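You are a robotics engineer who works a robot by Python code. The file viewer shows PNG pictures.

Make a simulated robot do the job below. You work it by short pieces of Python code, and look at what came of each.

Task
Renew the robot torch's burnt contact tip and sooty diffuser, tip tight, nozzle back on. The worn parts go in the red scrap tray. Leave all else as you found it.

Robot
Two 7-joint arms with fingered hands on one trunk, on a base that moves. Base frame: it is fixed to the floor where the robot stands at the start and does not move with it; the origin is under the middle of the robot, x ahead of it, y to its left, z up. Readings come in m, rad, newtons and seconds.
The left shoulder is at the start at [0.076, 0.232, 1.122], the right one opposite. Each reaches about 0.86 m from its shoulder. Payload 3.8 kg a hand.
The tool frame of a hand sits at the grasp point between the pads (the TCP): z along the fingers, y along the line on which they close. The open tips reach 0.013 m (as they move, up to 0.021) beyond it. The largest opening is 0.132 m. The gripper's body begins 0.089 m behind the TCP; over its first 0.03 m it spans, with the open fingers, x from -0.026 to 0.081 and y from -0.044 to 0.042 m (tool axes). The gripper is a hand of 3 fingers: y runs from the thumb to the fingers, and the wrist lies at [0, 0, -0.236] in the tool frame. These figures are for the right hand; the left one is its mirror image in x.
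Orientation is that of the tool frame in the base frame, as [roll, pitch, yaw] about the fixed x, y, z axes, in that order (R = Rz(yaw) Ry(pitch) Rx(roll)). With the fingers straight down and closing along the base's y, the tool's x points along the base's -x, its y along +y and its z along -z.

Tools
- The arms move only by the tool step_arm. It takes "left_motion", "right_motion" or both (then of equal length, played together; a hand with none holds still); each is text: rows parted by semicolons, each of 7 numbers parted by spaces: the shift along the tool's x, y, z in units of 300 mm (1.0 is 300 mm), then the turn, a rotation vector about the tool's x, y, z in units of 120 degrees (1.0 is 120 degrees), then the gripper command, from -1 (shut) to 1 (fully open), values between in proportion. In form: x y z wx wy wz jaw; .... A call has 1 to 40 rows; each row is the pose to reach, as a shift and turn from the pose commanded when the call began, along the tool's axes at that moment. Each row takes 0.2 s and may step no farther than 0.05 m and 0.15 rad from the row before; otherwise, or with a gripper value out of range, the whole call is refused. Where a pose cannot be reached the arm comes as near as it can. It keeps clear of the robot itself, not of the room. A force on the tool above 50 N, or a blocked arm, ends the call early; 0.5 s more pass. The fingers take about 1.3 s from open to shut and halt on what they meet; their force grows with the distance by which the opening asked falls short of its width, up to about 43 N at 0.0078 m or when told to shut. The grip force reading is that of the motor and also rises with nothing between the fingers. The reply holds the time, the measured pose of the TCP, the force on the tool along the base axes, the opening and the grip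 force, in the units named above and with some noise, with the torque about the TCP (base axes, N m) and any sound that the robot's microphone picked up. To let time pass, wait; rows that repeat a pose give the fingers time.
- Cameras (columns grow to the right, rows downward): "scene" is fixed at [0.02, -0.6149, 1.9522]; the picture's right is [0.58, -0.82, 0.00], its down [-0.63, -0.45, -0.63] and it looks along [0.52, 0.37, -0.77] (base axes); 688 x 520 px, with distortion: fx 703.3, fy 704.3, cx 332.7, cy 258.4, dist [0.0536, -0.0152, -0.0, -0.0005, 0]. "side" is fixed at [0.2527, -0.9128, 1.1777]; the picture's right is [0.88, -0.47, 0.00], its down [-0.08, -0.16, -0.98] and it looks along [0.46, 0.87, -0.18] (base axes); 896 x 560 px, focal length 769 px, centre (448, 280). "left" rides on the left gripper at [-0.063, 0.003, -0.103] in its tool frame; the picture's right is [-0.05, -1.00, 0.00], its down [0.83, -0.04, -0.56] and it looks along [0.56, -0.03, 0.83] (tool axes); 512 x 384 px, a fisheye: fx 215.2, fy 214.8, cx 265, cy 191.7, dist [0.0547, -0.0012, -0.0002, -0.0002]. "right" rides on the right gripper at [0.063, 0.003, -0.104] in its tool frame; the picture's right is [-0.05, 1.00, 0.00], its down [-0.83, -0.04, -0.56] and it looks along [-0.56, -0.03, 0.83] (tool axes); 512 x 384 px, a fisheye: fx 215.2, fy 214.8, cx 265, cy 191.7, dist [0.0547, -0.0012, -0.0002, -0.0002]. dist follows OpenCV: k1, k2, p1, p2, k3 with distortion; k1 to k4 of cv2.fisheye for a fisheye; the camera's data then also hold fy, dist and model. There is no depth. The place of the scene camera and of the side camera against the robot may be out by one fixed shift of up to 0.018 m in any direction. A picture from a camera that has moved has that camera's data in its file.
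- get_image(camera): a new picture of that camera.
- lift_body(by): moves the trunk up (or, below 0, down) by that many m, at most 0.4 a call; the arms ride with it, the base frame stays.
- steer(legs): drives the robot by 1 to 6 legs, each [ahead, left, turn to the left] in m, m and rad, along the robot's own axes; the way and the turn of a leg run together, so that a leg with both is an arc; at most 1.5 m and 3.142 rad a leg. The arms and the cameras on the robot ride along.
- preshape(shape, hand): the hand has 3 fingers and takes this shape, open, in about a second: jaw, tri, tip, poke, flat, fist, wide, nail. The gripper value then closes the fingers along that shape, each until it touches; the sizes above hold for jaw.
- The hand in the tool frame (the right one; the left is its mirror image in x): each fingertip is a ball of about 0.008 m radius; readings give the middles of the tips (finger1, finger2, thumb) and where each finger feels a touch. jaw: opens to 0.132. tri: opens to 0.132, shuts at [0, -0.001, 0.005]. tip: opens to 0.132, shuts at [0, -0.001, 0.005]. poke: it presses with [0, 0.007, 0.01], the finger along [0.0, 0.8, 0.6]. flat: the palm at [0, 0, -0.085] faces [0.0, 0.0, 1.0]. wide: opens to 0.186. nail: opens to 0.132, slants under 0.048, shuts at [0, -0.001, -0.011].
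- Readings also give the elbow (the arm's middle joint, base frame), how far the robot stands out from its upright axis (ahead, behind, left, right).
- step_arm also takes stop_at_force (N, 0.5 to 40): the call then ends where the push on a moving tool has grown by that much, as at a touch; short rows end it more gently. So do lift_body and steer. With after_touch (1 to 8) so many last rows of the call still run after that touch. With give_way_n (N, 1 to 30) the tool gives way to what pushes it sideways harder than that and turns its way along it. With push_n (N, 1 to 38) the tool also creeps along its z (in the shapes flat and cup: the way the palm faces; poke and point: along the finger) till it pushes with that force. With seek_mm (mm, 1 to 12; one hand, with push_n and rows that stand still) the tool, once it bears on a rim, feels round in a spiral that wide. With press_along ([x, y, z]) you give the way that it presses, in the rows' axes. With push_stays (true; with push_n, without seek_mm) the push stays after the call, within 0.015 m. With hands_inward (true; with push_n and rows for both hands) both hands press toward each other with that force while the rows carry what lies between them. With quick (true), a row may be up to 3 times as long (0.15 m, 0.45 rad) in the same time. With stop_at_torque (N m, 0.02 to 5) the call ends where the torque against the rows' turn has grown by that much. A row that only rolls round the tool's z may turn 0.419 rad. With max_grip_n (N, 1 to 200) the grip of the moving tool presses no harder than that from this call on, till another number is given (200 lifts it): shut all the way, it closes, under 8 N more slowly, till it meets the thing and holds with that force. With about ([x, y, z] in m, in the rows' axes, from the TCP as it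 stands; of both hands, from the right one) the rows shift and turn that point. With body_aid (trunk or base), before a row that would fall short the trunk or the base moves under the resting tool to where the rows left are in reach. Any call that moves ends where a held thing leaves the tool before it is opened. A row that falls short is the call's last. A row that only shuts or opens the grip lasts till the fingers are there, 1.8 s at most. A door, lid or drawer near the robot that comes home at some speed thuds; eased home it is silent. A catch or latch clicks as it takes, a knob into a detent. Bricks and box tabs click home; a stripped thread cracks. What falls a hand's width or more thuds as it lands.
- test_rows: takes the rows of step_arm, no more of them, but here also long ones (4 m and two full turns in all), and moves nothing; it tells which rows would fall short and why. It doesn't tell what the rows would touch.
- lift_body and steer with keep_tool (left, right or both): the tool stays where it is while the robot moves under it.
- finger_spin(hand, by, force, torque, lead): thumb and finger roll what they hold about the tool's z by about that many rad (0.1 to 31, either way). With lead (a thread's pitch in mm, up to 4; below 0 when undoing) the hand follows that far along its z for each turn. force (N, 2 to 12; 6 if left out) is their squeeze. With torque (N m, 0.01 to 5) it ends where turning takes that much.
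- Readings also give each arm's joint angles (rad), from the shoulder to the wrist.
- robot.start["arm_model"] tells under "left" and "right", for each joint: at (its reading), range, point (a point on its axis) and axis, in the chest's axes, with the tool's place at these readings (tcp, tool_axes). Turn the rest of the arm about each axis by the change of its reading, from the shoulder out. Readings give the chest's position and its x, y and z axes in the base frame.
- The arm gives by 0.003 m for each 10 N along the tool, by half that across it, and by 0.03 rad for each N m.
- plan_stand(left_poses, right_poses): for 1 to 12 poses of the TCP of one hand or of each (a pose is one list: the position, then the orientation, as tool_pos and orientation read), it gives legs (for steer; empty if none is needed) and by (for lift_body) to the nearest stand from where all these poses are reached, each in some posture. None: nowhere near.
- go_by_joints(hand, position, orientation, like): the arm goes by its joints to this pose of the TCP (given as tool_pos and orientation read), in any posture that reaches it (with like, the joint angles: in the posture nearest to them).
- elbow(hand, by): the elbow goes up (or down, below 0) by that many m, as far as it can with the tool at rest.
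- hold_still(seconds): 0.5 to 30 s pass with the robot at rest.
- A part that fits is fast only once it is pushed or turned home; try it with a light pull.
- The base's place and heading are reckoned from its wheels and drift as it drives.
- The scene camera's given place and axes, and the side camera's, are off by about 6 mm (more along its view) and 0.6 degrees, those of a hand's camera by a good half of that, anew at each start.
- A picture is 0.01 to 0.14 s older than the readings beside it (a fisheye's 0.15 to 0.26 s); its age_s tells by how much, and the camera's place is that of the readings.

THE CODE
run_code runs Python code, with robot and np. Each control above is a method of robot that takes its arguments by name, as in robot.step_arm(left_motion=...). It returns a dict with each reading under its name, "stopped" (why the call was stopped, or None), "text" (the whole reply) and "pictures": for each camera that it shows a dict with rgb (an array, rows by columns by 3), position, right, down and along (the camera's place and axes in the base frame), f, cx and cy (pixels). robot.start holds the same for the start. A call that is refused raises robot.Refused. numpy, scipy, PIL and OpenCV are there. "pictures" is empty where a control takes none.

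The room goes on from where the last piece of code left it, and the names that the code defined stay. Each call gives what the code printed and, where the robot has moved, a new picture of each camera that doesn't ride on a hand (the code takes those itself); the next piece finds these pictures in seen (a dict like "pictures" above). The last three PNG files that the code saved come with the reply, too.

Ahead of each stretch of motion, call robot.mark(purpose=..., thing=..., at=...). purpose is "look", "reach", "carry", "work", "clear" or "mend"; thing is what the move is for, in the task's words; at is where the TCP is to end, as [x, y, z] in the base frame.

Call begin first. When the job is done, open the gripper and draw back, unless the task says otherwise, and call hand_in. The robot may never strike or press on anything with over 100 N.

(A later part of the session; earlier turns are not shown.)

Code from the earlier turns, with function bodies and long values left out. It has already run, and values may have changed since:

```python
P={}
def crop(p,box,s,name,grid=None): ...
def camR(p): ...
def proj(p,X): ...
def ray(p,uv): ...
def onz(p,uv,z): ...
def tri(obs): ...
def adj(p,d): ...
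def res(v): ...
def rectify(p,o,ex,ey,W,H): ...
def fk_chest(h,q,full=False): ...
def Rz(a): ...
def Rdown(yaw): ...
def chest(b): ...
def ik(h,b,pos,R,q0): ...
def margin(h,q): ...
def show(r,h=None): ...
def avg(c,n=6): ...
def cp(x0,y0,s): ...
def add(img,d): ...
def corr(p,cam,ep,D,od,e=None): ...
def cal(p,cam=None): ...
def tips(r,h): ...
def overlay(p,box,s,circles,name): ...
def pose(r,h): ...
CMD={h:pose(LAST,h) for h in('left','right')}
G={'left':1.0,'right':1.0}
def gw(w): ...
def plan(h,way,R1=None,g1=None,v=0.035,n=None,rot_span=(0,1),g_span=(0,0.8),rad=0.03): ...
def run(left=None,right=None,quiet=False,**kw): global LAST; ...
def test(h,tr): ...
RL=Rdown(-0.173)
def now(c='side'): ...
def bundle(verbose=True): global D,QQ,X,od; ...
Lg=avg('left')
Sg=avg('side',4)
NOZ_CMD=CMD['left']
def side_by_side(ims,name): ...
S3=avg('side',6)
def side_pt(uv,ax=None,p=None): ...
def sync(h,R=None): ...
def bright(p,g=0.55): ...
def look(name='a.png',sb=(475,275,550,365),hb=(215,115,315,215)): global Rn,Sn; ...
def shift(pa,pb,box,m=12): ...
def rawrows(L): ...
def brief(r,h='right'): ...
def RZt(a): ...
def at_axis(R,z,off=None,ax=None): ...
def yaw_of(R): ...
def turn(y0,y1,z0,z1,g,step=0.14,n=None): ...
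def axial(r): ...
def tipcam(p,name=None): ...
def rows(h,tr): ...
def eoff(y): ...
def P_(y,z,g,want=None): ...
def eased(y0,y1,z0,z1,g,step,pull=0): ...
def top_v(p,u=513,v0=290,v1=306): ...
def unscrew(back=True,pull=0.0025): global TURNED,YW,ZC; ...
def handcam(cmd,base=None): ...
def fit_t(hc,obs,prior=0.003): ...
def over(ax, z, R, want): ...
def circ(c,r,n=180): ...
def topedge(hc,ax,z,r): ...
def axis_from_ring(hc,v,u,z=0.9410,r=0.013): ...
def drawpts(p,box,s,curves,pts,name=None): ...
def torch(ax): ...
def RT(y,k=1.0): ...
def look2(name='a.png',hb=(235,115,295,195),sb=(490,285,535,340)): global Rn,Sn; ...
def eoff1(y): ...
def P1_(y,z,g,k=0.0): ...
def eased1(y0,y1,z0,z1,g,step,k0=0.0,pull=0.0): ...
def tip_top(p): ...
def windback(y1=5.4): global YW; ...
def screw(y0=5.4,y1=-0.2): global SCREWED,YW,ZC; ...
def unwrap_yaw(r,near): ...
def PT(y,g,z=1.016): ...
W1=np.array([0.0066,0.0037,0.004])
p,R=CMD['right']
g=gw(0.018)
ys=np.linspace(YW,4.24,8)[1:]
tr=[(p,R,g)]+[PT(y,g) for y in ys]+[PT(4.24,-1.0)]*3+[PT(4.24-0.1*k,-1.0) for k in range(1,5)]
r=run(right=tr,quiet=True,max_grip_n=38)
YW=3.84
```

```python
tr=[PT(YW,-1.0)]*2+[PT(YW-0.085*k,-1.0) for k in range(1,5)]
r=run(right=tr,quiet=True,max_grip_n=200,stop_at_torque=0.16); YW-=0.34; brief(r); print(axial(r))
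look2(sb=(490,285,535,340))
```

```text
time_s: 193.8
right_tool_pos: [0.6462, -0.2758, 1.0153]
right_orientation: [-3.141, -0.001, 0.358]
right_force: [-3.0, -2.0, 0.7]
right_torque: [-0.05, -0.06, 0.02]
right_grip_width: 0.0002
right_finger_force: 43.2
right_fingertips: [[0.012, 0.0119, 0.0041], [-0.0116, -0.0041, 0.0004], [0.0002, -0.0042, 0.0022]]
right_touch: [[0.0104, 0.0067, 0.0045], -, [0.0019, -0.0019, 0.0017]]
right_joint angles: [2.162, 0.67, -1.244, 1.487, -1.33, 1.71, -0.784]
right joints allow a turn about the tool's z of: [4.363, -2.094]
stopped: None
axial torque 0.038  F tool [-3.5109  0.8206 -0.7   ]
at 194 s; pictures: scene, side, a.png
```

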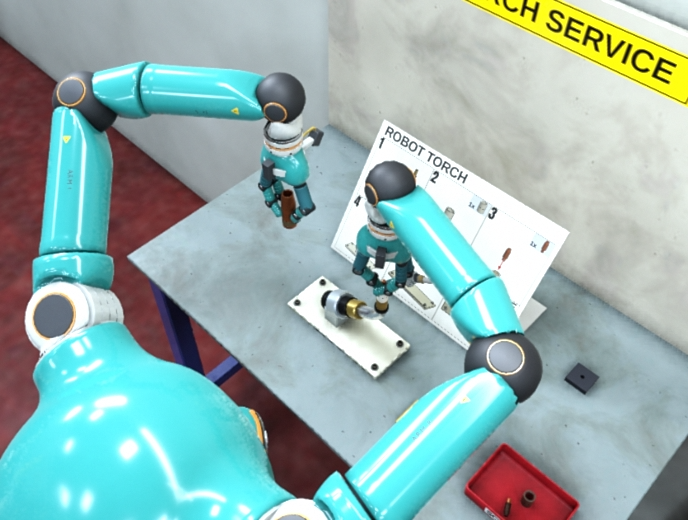

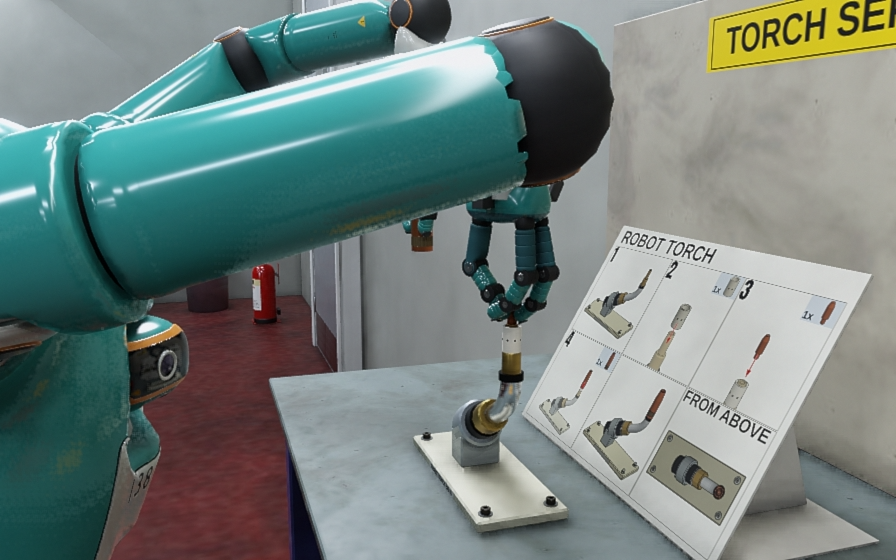

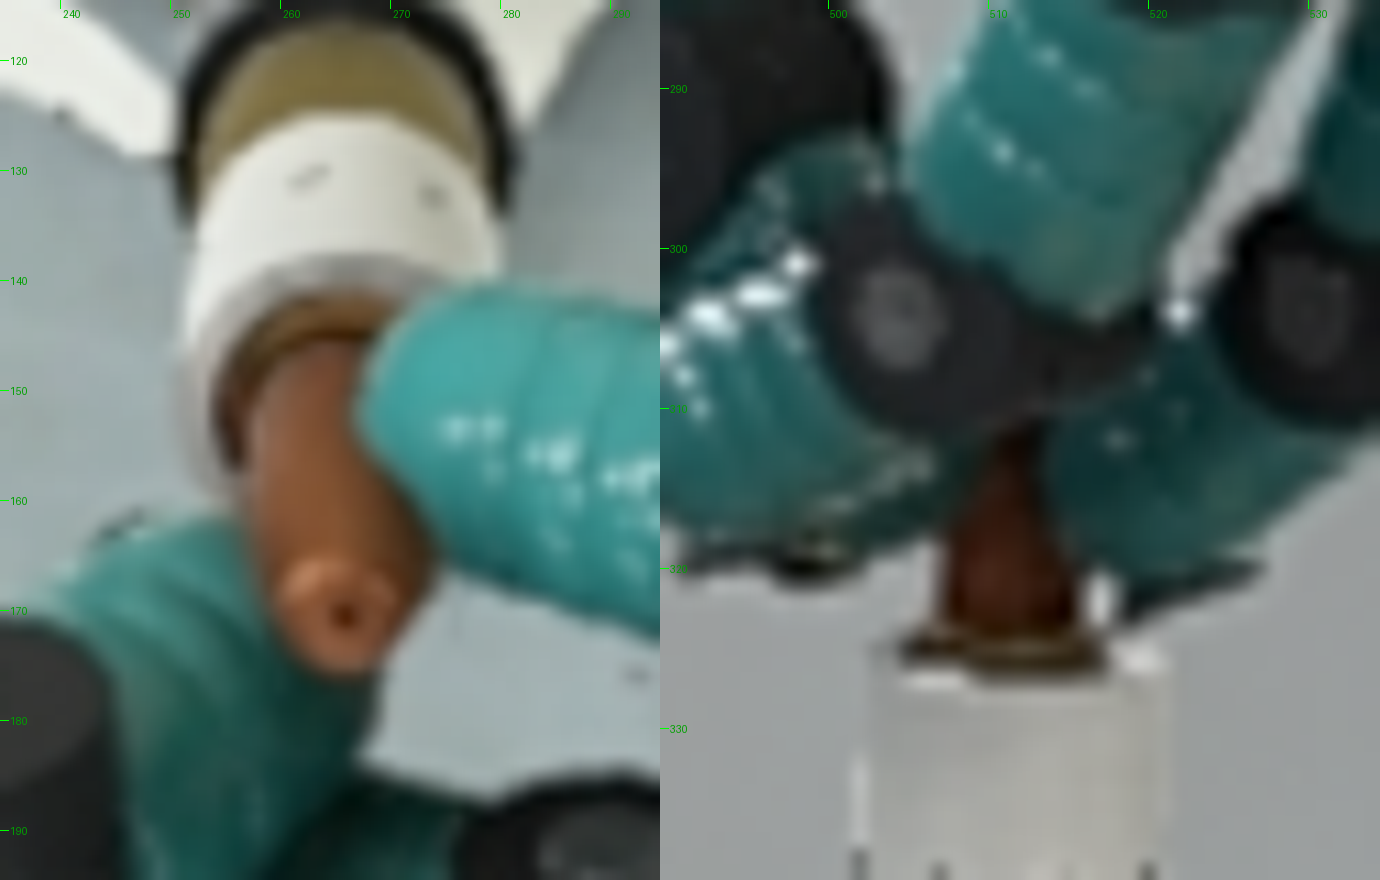

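```python
p,R=CMD['right']
robot.mark(purpose='clear',thing='new contact tip',at=[float(p[0]),float(p[1]),1.05])
r=run(right=[(p,R,gw(0.03))],quiet=True); brief(r)
Snew=avg('side',16); print('top',tip_top(Snew)); print(Snew['rgb'][299:306,509:515].mean(1).round())
print(S3['rgb'][299:306,509:515].mean(1).round())
side_by_side([crop(bright(Snew,0.8),(498,292,526,335),20,None,10),crop(bright(S3,0.8),(498,292,526,335),20,None,10)],'a.png')
```

```text
time_s: 195.3
right_tool_pos: [0.645, -0.2731, 1.0172]
right_orientation: [-3.138, -0.002, 0.358]
right_force: [-0.4, 0.4, -0.2]
right_mean force: [-1.13, -0.37, -0.93]
right_torque: [0.03, 0.02, -0.01]
right_grip_width: 0.029
right_finger_force: 0.1
right_fingertips: [[0.0124, 0.0222, 0.0054], [-0.0117, 0.0221, 0.0048], [0.0003, -0.0239, 0.0044]]
right_joint angles: [2.164, 0.667, -1.241, 1.482, -1.328, 1.712, -0.785]
right joints allow a turn about the tool's z of: [4.363, -2.094]
stopped: None
top 301.62
[[140. 145. 146.]
 [142. 144. 144.]
 [153. 146. 141.]
 [158. 136. 125.]
 [115.  84.  67.]
 [ 88.  55.  36.]
 [ 82.  50.  32.]]
[[140. 145. 145.]
 [141. 146. 146.]
 [145. 148. 148.]
 [110. 110. 110.]
 [ 55.  51.  50.]
 [ 31.  25.  23.]
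 [ 29.  22.  19.]]
at 195 s; pictures: scene, side, a.png
```

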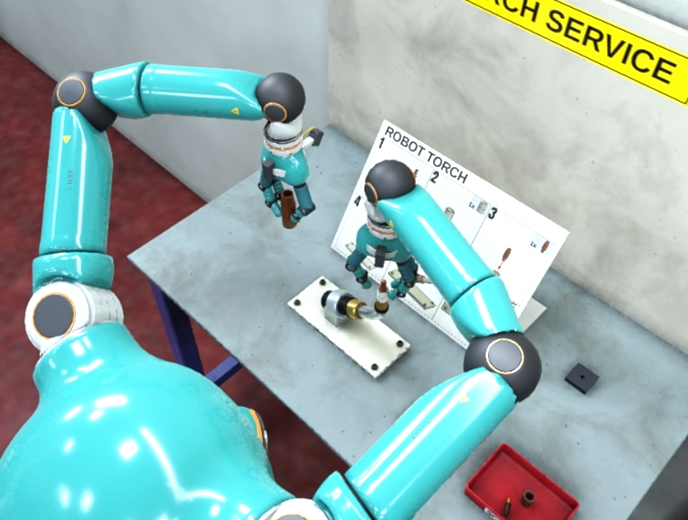

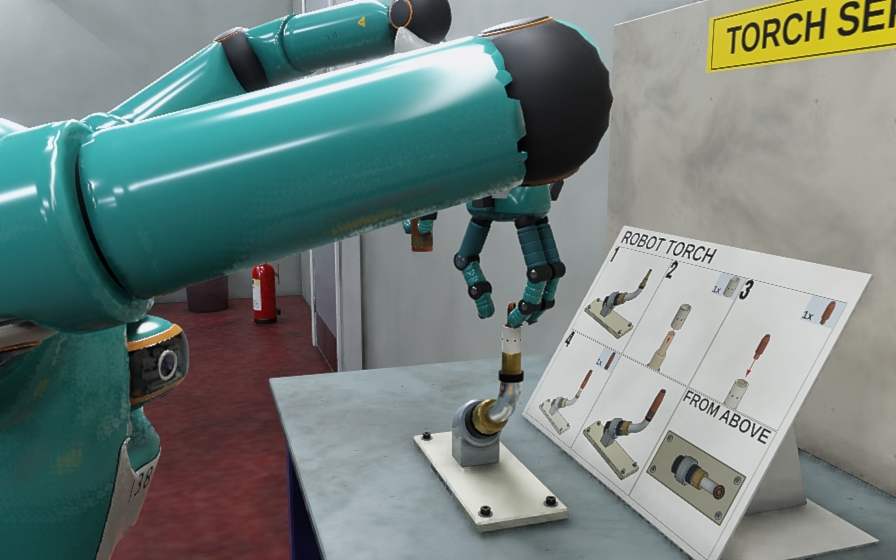

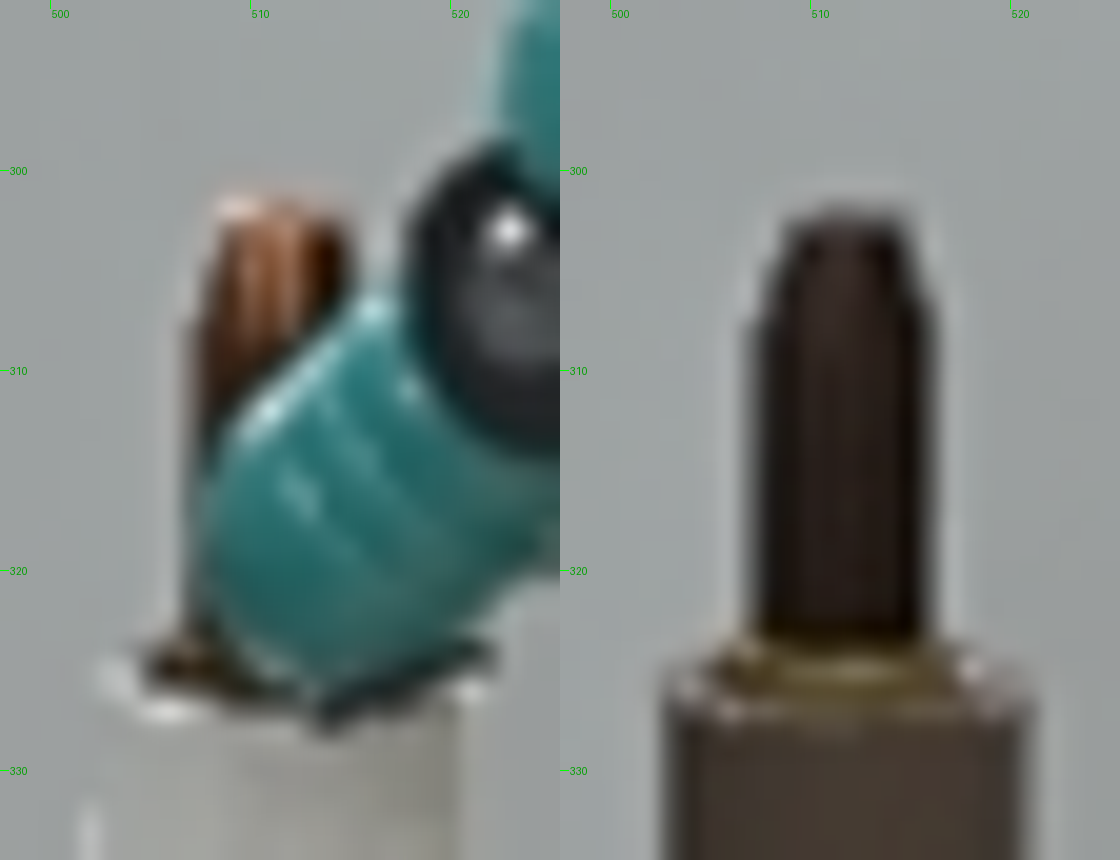

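```python
p,R=CMD['right']; rest=np.array([0.60,-0.48,1.13])
trR=plan('right',[p+[0,0,0.05],rest],Rdown(2.5),gw(0.05),n=12,rad=0.03,rot_span=(0.1,1.0),g_span=(0.3,0.7))
preL=NOZ_CMD[0]+[-0.0008,0,0.081]
trL=plan('left',[preL+[0,0,0.02],preL],RL,-1.0,n=11,rad=0.02)
trL=[(CMD['left'][0],RL,-1.0)]*3+trL
trL+=[trL[-1]]*2
print([round(float(np.linalg.norm((a[0]-b[0])[:2])),3) for a,b in zip(trL,trR+[trR[-1]]*9)])
robot.mark(purpose='carry',thing='nozzle',at=[0.653,-0.275,0.984])
r=run(left=trL,right=trR,quiet=True); show(r)
Ln=avg('left',6); Sn=avg('side',6)
side_by_side([crop(bright(Ln,0.8),(225,95,305,235),6,None,10),crop(Sn,(485,255,540,385),7,None,10)],'a.png')
```

```text
[0.189, 0.189, 0.194, 0.213, 0.227, 0.232, 0.235, 0.238, 0.242, 0.241, 0.23, 0.214, 0.21, 0.21, 0.21, 0.21]
time_s: 198.6
left_tool_pos: [0.6538, -0.2743, 1.0645]
left_orientation: [3.141, -0.001, 2.969]
left_force: [-0.5, 1.6, -0.3]
left_mean force: [-0.45, -0.24, -1.06]
left_torque: [0.03, 0.02, 0.03]
left_grip_width: 0.0171
left_finger_force: 42.7
left_shape: jaw
left_fingertips: [[-0.0123, 0.0138, 0.0035], [0.012, 0.0136, 0.0037], [-0.0002, -0.0169, 0.0028]]
left_touch: [[-0.01, 0.0107, 0.004], [0.0078, 0.0101, 0.0035], [-0.0004, -0.0117, 0.003]]
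left_joint angles: [2.478, 0.757, -1.609, 1.428, -1.019, 1.566, -0.421]
left_elbow: [0.5535, 0.0056, 1.2879]
right_tool_pos: [0.5983, -0.479, 1.1293]
right_orientation: [-3.14, 0.003, -0.642]
right_force: [0.4, 0.0, 0.2]
right_mean force: [0.46, -0.21, 0.44]
right_torque: [0.0, 0.02, 0.0]
right_grip_width: 0.0485
right_finger_force: 0.0
right_shape: tip
right_fingertips: [[0.0125, 0.0315, 0.0058], [-0.0126, 0.0332, 0.0047], [0.0002, -0.0343, 0.0044]]
right_joint angles: [2.375, 1.232, -1.363, 1.611, -1.087, 1.861, -0.129]
right_elbow: [0.3869, -0.6618, 1.2686]
left joints allow a turn about the tool's z of: [2.618, -3.84]
right joints allow a turn about the tool's z of: [3.316, -2.793]
trunk travel left (down, up): [-0.401, 0.08]
robot x, y, heading: [0.1608, -0.1999, -0.168]
stands out: [0.584, 0.28, 0.342, 0.485]
chest position: [0.192, -0.2067, 1.1035]
chest axes: [[0.903, -0.1594, -0.3989], [0.1739, 0.9848, 0.0], [0.3928, -0.0694, 0.917]]
at 199 s; pictures: scene, side, a.png
```

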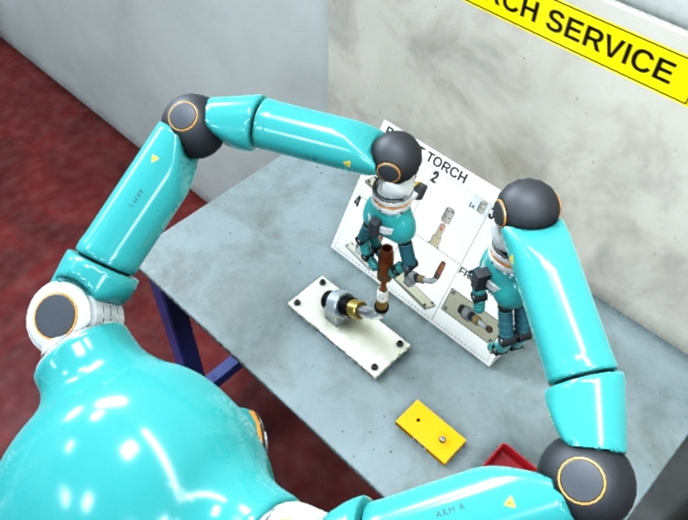

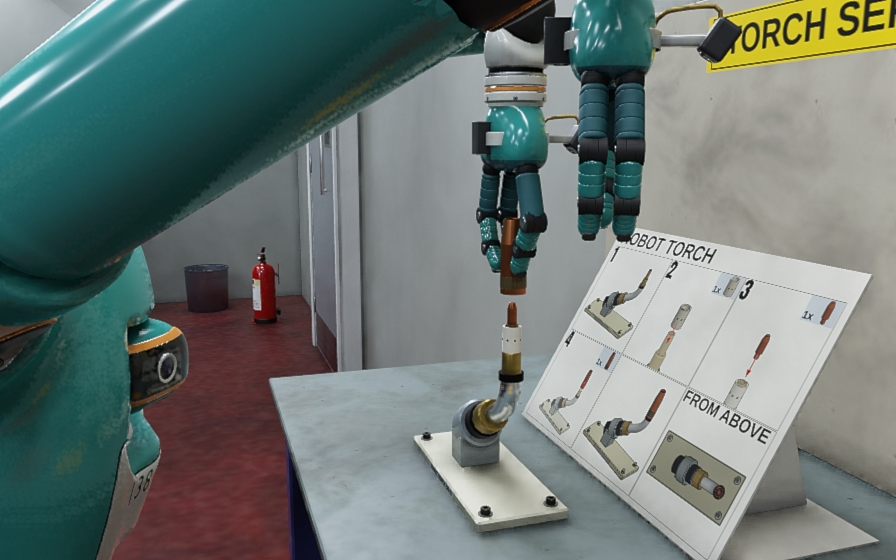

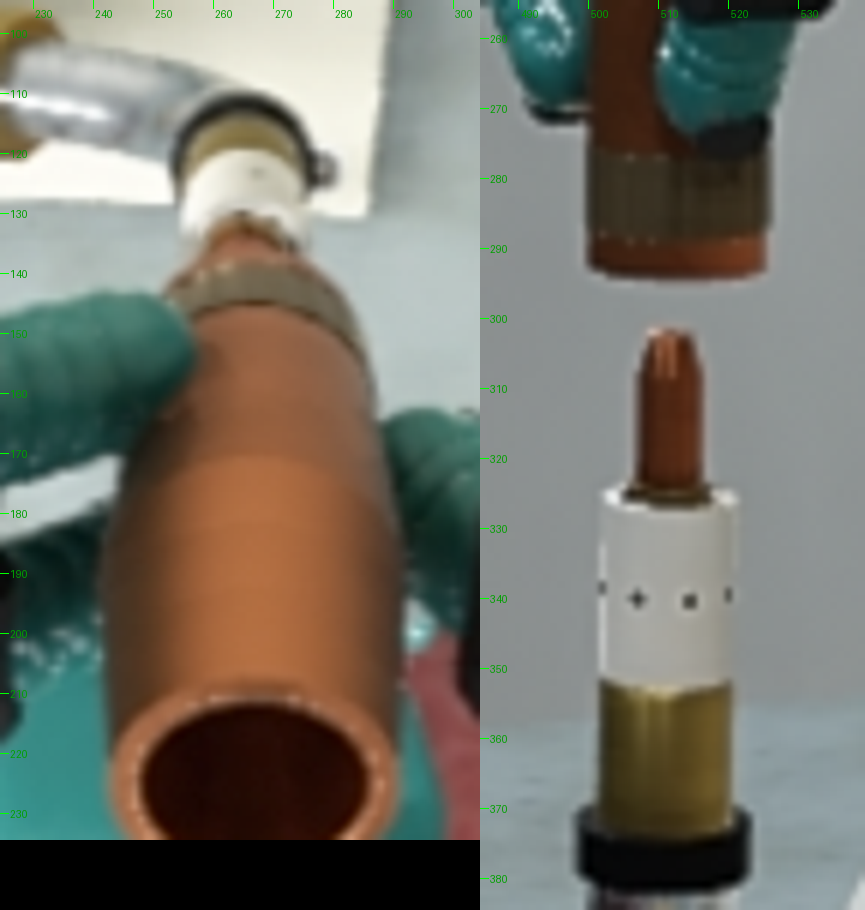

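```python
side_by_side([crop(bright(Lg,0.8),(225,100,305,250),7,None,10),crop(bright(Ln,0.8),(225,100,305,250),7,None,10)],'a.png')
print('top',shift(Lg,Ln,(240,205,295,245),5),'knurl',shift(Lg,Ln,(258,138,288,156),5))
TL=dict(Ln); TL.update(position=np.array([-0.063,0.003,-0.103]),right=np.array([-0.0533,-0.9986,0]),down=np.array([0.8311,-0.0443,-0.5544]),along=np.array([0.5536,-0.0298,0.8322])); TL=cal(TL,'left')
print(proj(TL,[[0,0.0012,z] for z in(-0.041,0.022,0.0345,0.066,0.09,0.12)]))
```

```text
top (array([-0.125, -0.625]), 0.836) knurl (array([1.875, 4.375]), 0.724)
[[264.5983 230.6737]
 [264.2726 163.217 ]
 [264.2373 155.4564]
 [264.1689 140.1695]
 [264.1305 131.4288]
 [264.0935 122.8692]]
at 199 s; pictures: a.png
```

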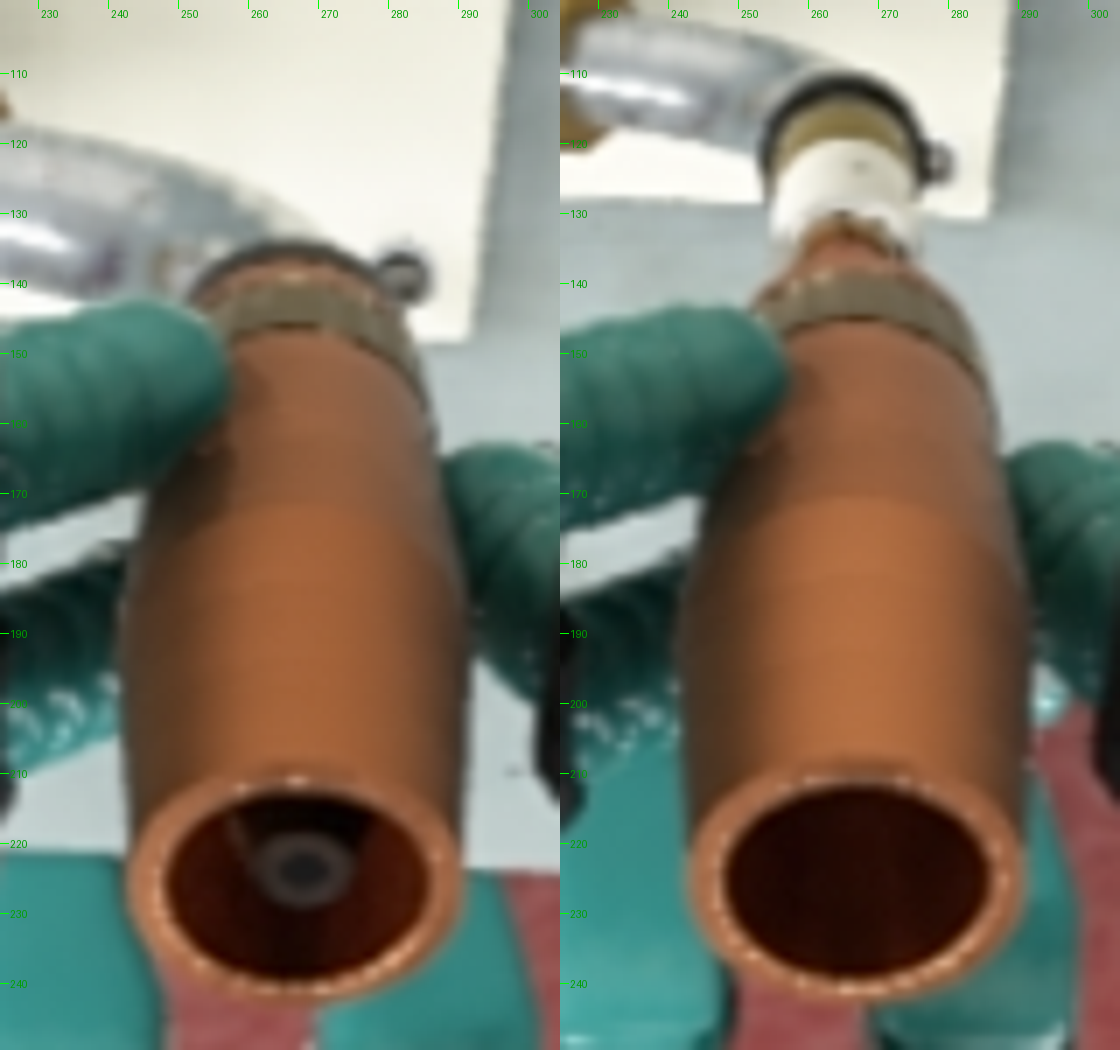

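```python
p1,R1=CMD['left']; p2=p1+RL@np.array([0.0006,0.0008,0])
robot.mark(purpose='work',thing='nozzle',at=[float(p2[0]),float(p2[1]),0.984])
tr=[(p2+[0,0,-0.005*k],RL,-1.0) for k in range(1,16)]
r=run(left=tr,quiet=True,stop_at_force=8); brief(r,'left')
Sn=avg('side',6); side_by_side([crop(Sn,(480,280,545,395),7,None,10),crop(Sg,(480,280,545,395),7,None,10)],'a.png')
```

```text
time_s: 202.2
left_tool_pos: [0.6515, -0.2755, 0.9922]
left_orientation: [-3.139, 0.002, 2.969]
left_force: [-0.2, -1.0, 2.1]
left_torque: [-0.01, -0.03, -0.02]
left_grip_width: 0.0171
left_finger_force: 43.2
left_fingertips: [[-0.0123, 0.0138, 0.0035], [0.012, 0.0136, 0.0037], [-0.0002, -0.0169, 0.0028]]
left_touch: [[-0.0087, 0.0112, 0.0032], [0.0083, 0.0093, 0.0039], [-0.0001, -0.012, 0.0031]]
left_joint angles: [2.398, 0.763, -1.669, 1.548, -1.091, 1.414, -0.365]
left joints allow a turn about the tool's z of: [2.618, -3.84]
stopped: None
at 202 s; pictures: scene, side, a.png
```

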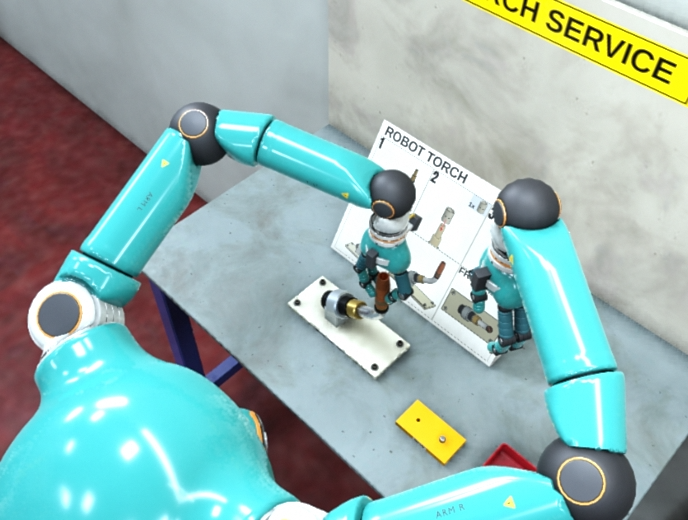

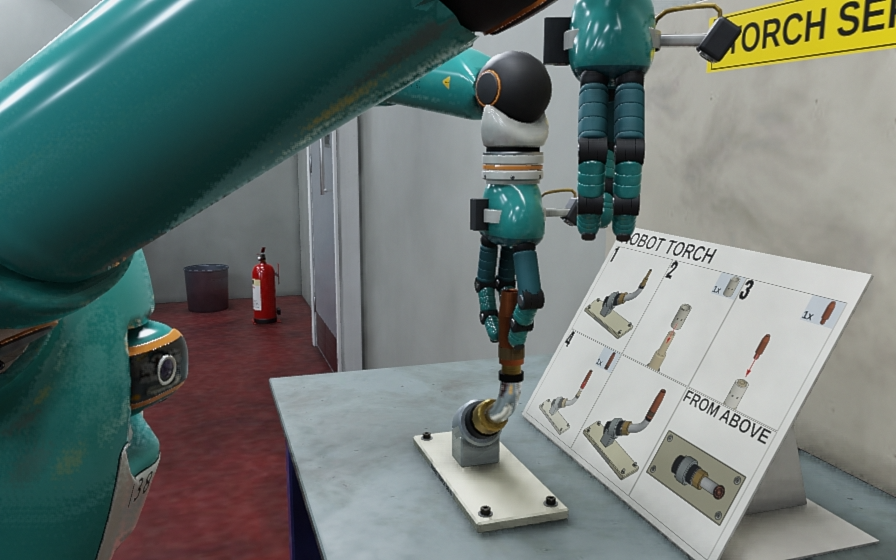

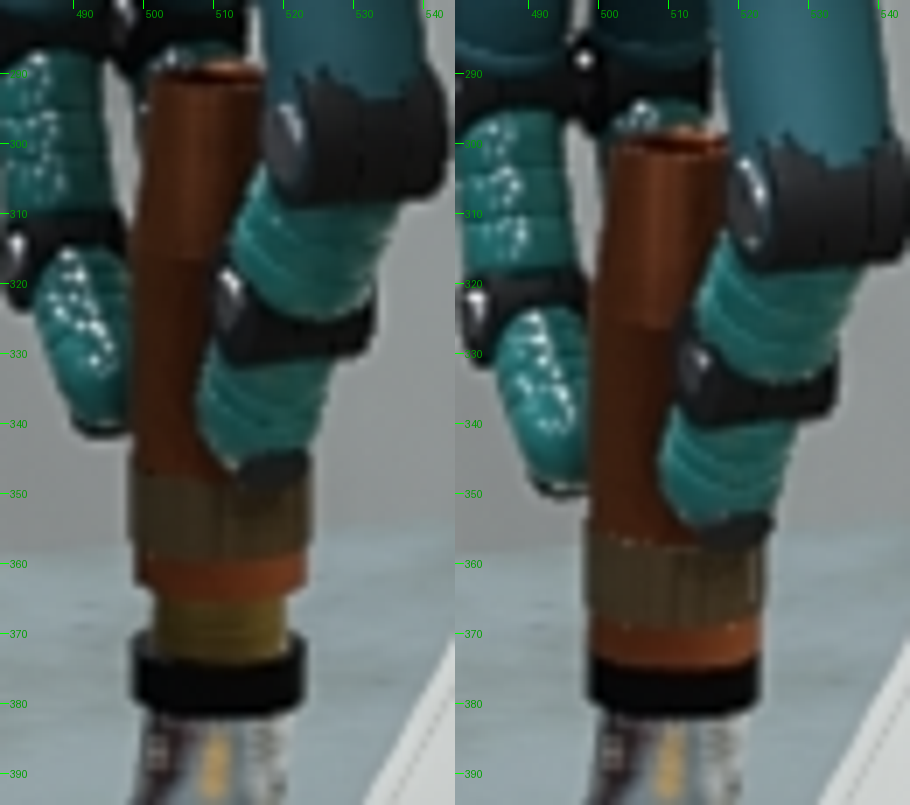

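```python
import inspect
print(CMD['left'], G)
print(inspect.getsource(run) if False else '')
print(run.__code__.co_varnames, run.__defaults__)
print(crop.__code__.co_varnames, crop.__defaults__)
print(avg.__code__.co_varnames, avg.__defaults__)
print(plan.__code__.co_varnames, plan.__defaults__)
print(RL)
S0=avg('side',3)
print(type(S0), S0.keys() if hasattr(S0,'keys') else None)
```

```text
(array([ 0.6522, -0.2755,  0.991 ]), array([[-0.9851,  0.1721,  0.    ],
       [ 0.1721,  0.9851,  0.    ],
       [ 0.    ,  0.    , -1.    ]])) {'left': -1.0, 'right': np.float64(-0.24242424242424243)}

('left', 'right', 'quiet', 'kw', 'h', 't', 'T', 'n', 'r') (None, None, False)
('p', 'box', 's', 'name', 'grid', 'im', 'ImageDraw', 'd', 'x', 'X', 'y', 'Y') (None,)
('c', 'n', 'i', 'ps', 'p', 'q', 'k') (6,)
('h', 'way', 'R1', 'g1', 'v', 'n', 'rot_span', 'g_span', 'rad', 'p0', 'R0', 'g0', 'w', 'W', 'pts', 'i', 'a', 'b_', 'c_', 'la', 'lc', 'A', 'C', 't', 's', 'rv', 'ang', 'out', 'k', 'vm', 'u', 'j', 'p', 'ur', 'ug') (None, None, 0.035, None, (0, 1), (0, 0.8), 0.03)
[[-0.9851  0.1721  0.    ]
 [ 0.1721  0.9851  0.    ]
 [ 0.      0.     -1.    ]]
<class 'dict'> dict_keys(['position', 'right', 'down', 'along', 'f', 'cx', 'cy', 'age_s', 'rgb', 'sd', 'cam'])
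at 202 s; pictures: none, as the robot has not moved
```

```python
p=CMD['left'][0].copy()
robot.mark(purpose='work',thing='nozzle',at=[float(p[0]),float(p[1]),float(p[2]-0.012)])
tr=[(p+np.array([0,0,-d]),RL,-1.0) for d in np.arange(0.002,0.0181,0.002)]
r=run(left=tr,stop_at_force=25)
print(r['text'])
S1=avg('side',4)
box=(380,270,520,420)
try:
    # find nozzle column from geometry
    pp=np.array([0.6522,-0.2755,0.99])-np.array(S1['position'])
    u=S1['cx']+S1['f']*pp@np.array(S1['right'])/(pp@np.array(S1['along'])); v=S1['cy']+S1['f']*pp@np.array(S1['down'])/(pp@np.array(S1['along']))
    print(u,v)
    box=(int(u)-50,280,int(u)+50,410)
except Exception as e: print(e)
side_by_side([crop(Sg,box,5,None,10),crop(S0,box,5,None,10),crop(S1,box,5,None,10)],'cmp.png')
```

```text
time_s: 204.6
left_tool_pos: [0.653, -0.2764, 0.9825]
left_orientation: [-3.139, 0.006, 2.97]
left_force: [-1.1, 0.9, 18.8]
left_torque: [0.11, -0.04, -0.01]
left_grip_width: 0.0173
left_finger_force: 43.2
left_shape: jaw
left_fingertips: [[-0.0123, 0.0138, 0.0035], [0.012, 0.0136, 0.0037], [-0.0002, -0.0169, 0.0028]]
left_touch: [[-0.0083, 0.0108, 0.0034], [0.0068, 0.0096, 0.0058], [0.0002, -0.0122, 0.0033]]
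left_joint angles: [2.381, 0.757, -1.674, 1.555, -1.11, 1.396, -0.358]
left_elbow: [0.572, 0.0106, 1.2566]
left joints allow a turn about the tool's z of: [2.618, -3.84]
robot x, y, heading: [0.1608, -0.1999, -0.168]
heard: snap
stopped: None
time_s: 204.6
left_tool_pos: [0.653, -0.2764, 0.9825]
left_orientation: [-3.139, 0.006, 2.97]
left_force: [-1.1, 0.9, 18.8]
left_torque: [0.11, -0.04, -0.01]
left_grip_width: 0.0173
left_finger_force: 43.2
left_shape: jaw
left_fingertips: [[-0.0123, 0.0138, 0.0035], [0.012, 0.0136, 0.0037], [-0.0002, -0.0169, 0.0028]]
left_touch: [[-0.0083, 0.0108, 0.0034], [0.0068, 0.0096, 0.0058], [0.0002, -0.0122, 0.0033]]
left_joint angles: [2.381, 0.757, -1.674, 1.555, -1.11, 1.396, -0.358]
left_elbow: [0.572, 0.0106, 1.2566]
right_tool_pos: [0.597, -0.4779, 1.1293]
right_orientation: [-3.138, 0.003, -0.641]
right_force: [-0.9, -0.2, 0.2]
right_torque: [-0.02, 0.02, -0.01]
right_grip_width: 0.0485
right_finger_force: 0.1
right_shape: tip
right_fingertips: [[0.0125, 0.0315, 0.0058], [-0.0126, 0.0332, 0.0047], [0.0002, -0.0343, 0.0044]]
right_joint angles: [2.379, 1.232, -1.361, 1.609, -1.087, 1.864, -0.127]
right_elbow: [0.3841, -0.6609, 1.2652]
left joints allow a turn about the tool's z of: [2.618, -3.84]
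trunk travel left (down, up): [-0.401, 0.08]
robot x, y, heading: [0.1608, -0.1999, -0.168]
stands out: [0.583, 0.28, 0.348, 0.484]
chest position: [0.1919, -0.2059, 1.1014]
chest axes: [[0.9023, -0.1593, -0.4005], [0.1738, 0.9848, 0.0], [0.3945, -0.0696, 0.9163]]
heard: snap
502.2887143525563 332.37416399884904
at 205 s; pictures: scene, side, cmp.png
```

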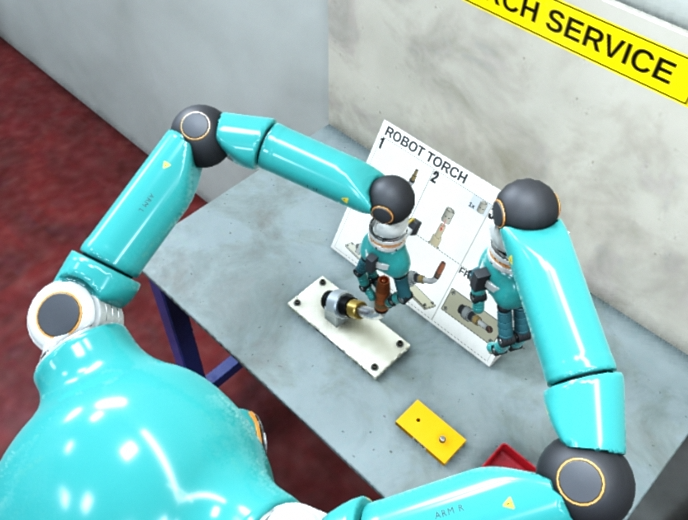

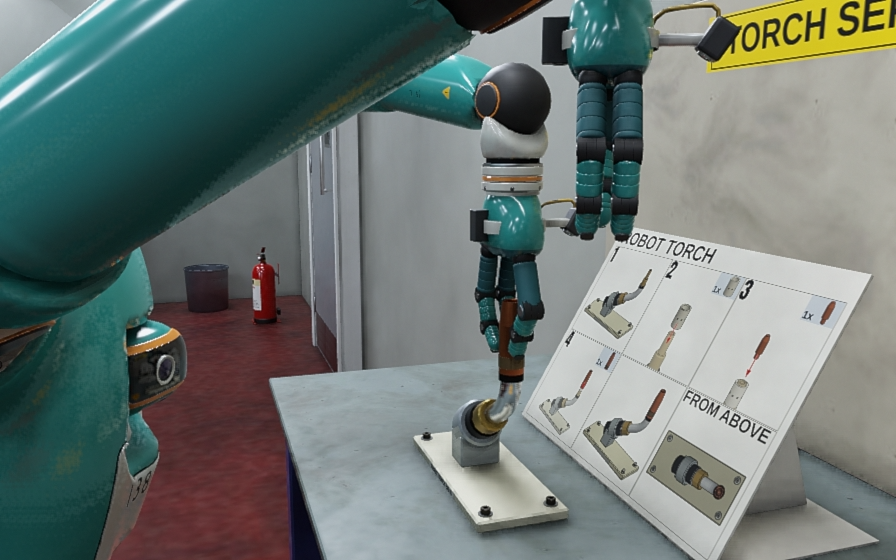

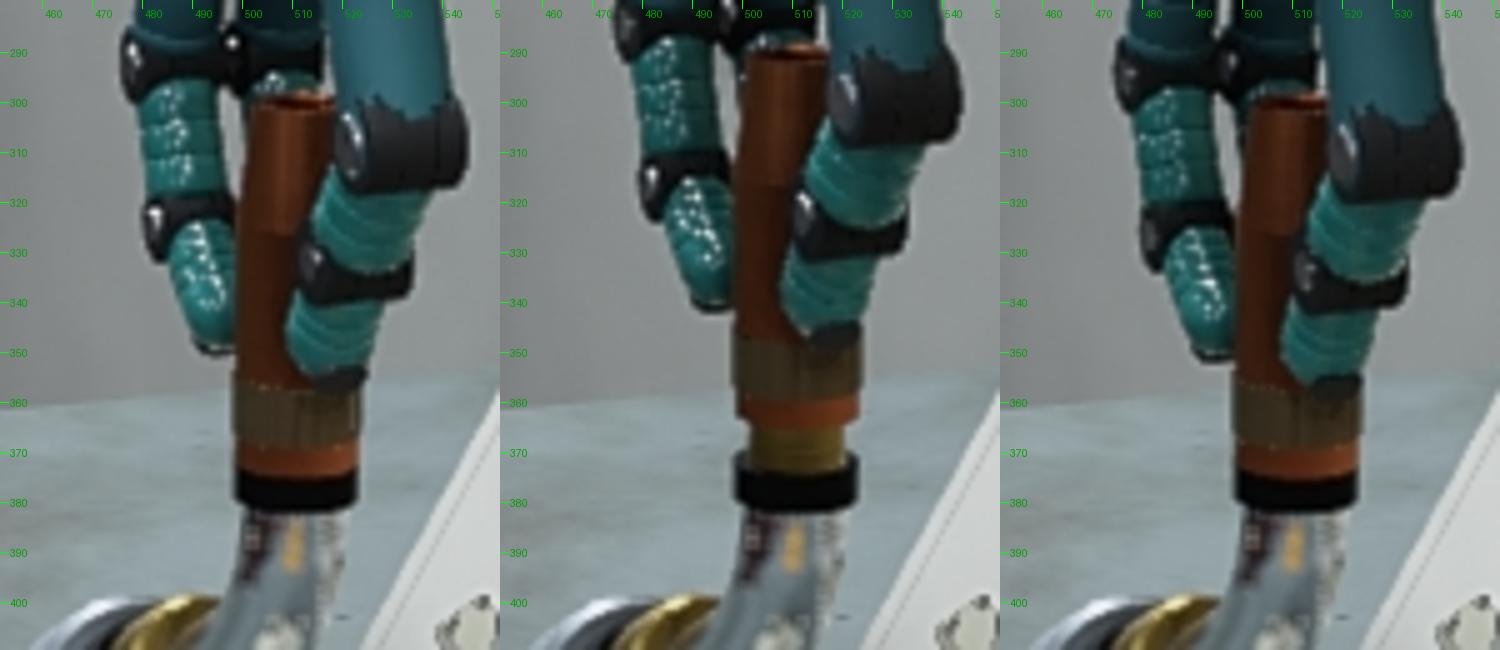

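```python
robot.mark(purpose='clear',thing='nozzle',at=[0.60,-0.14,1.10])
p=CMD['left'][0].copy(); print(p)
q=np.array([p[0],p[1],0.9815])
g=gw(0.06)
tr=[(q,RL,-1.0),(q,RL,g)]
sv=(CMD['left'],G['left'])
CMD['left']=(q,RL); G['left']=g
tr2=plan('left',[q+np.array([0,0,0.095]),np.array([0.60,-0.14,1.10])],RL,g,rad=0.025)
CMD['left'],G['left']=sv
for t in tr2: print(np.round(t[0],3))
print(test('left',tr+tr2))
```

```text
[ 0.6522 -0.2755  0.973 ]
[ 0.652 -0.276  0.988]
[ 0.652 -0.276  1.006]
[ 0.652 -0.276  1.036]
[ 0.651 -0.272  1.067]
[ 0.642 -0.248  1.081]
[ 0.63  -0.219  1.086]
[ 0.619 -0.19   1.091]
[ 0.609 -0.163  1.096]
[ 0.602 -0.146  1.099]
[ 0.6  -0.14  1.1 ]
every row is in reach
left fingertips at the last pose, as now bent (base frame): [[0.614, -0.127, 1.095], [0.59, -0.124, 1.095], [0.597, -0.156, 1.096]]
None
at 205 s; pictures: scene, side
```

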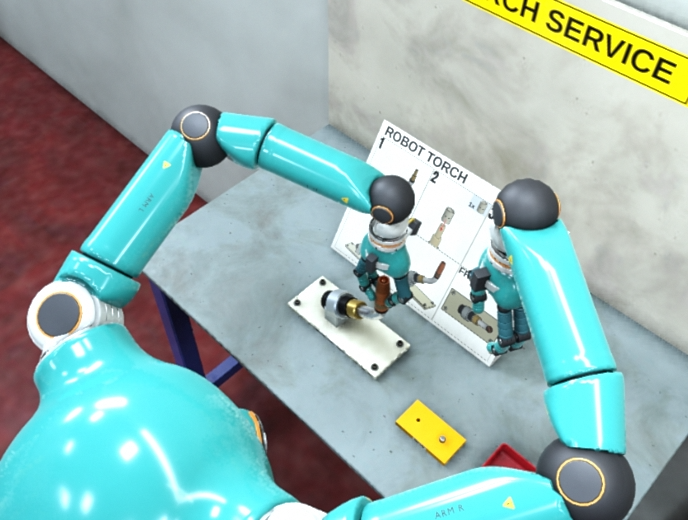

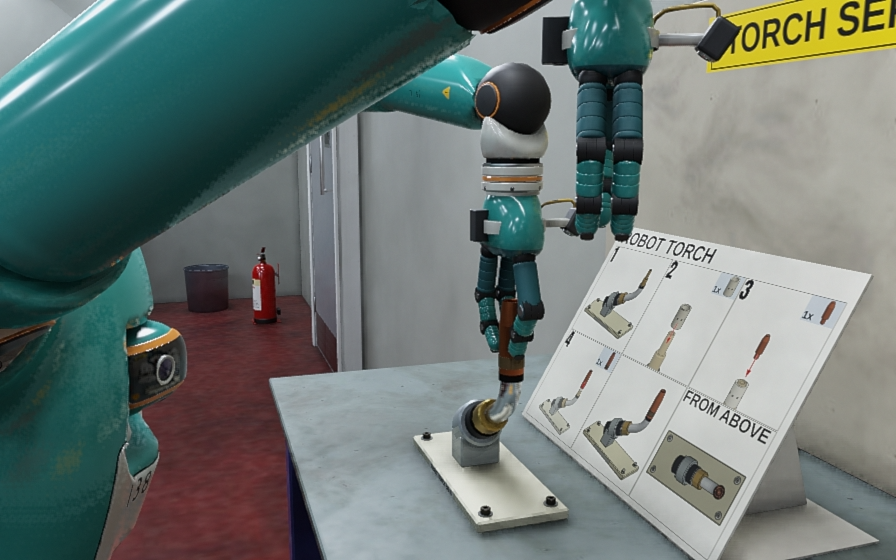

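```python
r=run(left=tr+tr2)
print(r['stopped'])
S2=avg('side',4); C2=avg('scene',4)
box=(460,280,560,410)
side_by_side([crop(P['side'],box,5,None,10),crop(Sg,box,5,None,10),crop(S2,box,5,None,10)],'cmp.png')
R2=avg('right',3); L2=avg('left',3)
from PIL import Image
side_by_side([crop(L2,(0,0,512,384),2,None,None),crop(R2,(0,0,512,384),2,None,None)],'hands.png')
```

```text
time_s: 208.3
left_tool_pos: [0.5997, -0.1401, 1.0981]
left_orientation: [-3.141, 0.005, 2.97]
left_force: [-1.0, -0.8, -0.2]
left_torque: [0.01, 0.01, -0.02]
left_grip_width: 0.0597
left_finger_force: 0.1
left_shape: jaw
left_fingertips: [[-0.0118, 0.0383, 0.0042], [0.0124, 0.0382, 0.0049], [-0.0006, -0.0386, 0.0038]]
left_joint angles: [2.574, 1.204, -1.585, 1.868, -0.956, 1.632, -0.386]
left_elbow: [0.5123, 0.144, 1.3005]
left joints allow a turn about the tool's z of: [2.793, -3.491]
robot x, y, heading: [0.1608, -0.1999, -0.168]
stopped: None
None
at 208 s; pictures: scene, side, cmp.png
```

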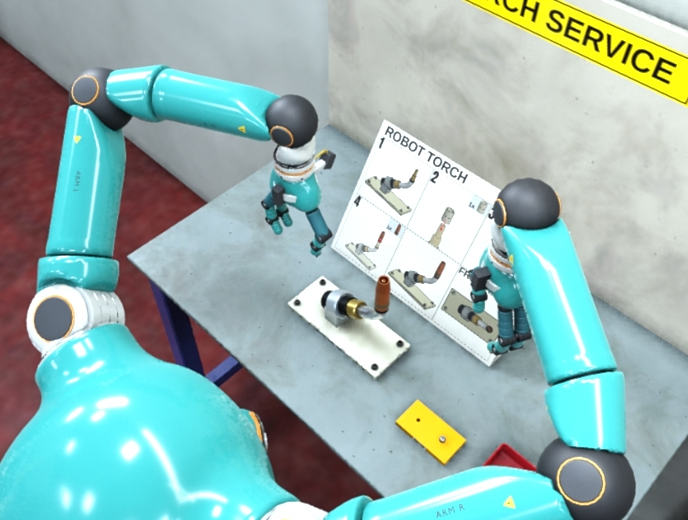

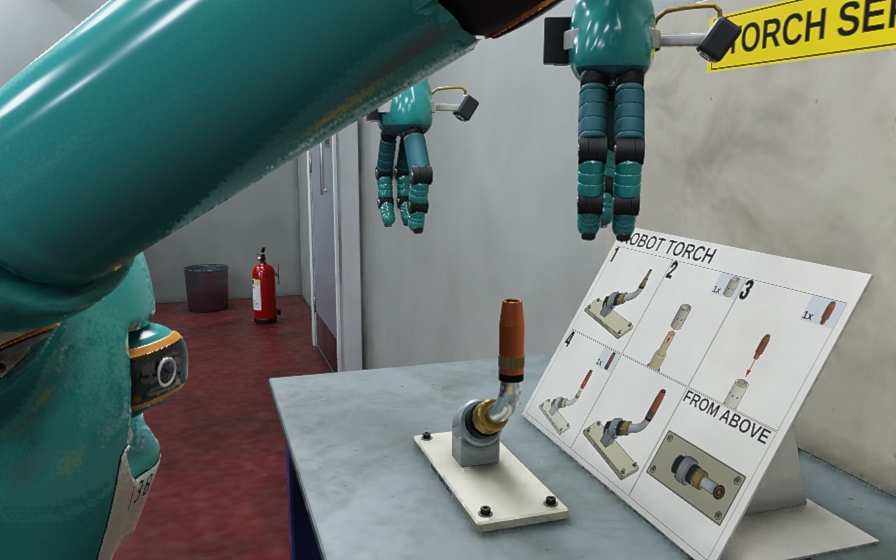

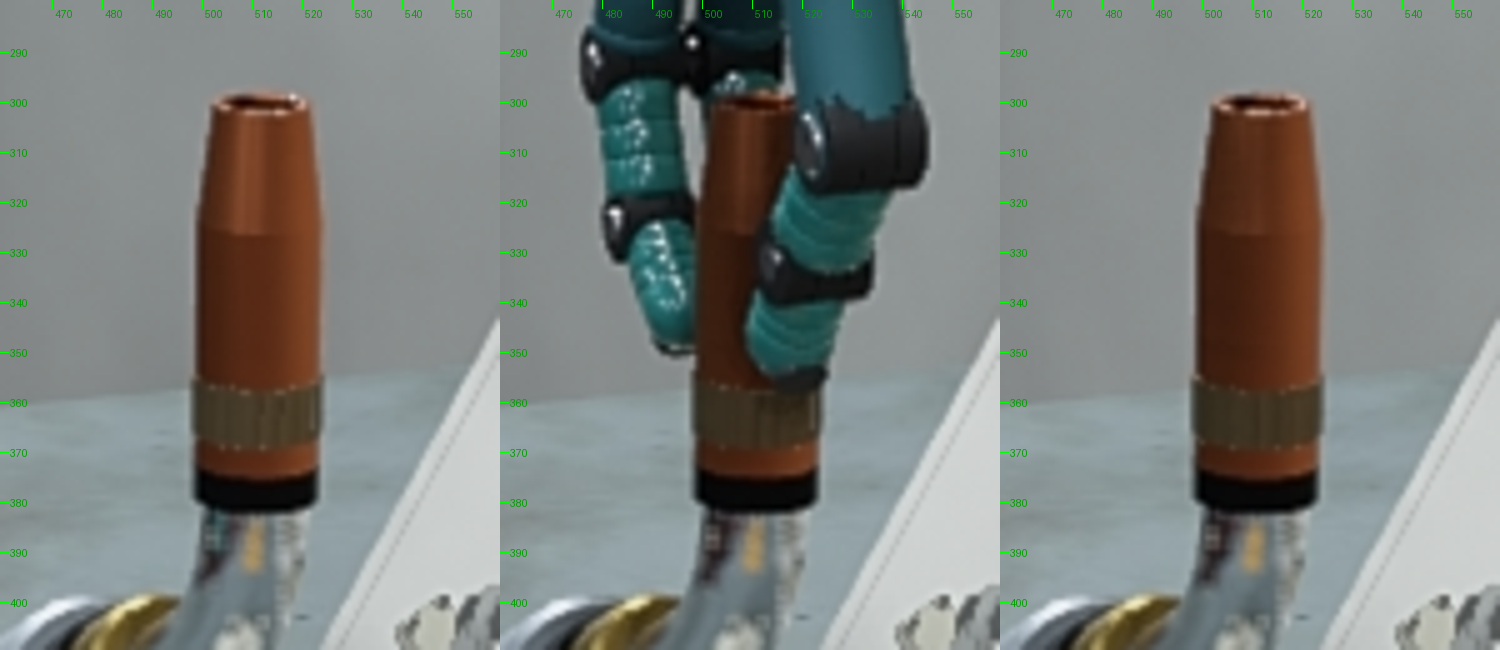

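```python
from PIL import Image
R2=avg('right',3)
Image.fromarray(np.clip(R2['rgb'],0,255).astype('uint8')).resize((1280,960),Image.LANCZOS).save('right_end.png')
a=np.clip(P['scene']['rgb'],0,255).astype('uint8'); b=np.clip(C2['rgb'],0,255).astype('uint8')
Image.fromarray(np.hstack([a[100:520,250:650],b[100:520,250:650]])).resize((1600,840),Image.LANCZOS).save('scene_cmp.png')
```

```text
at 208 s; pictures: right_end.png, scene_cmp.png
```

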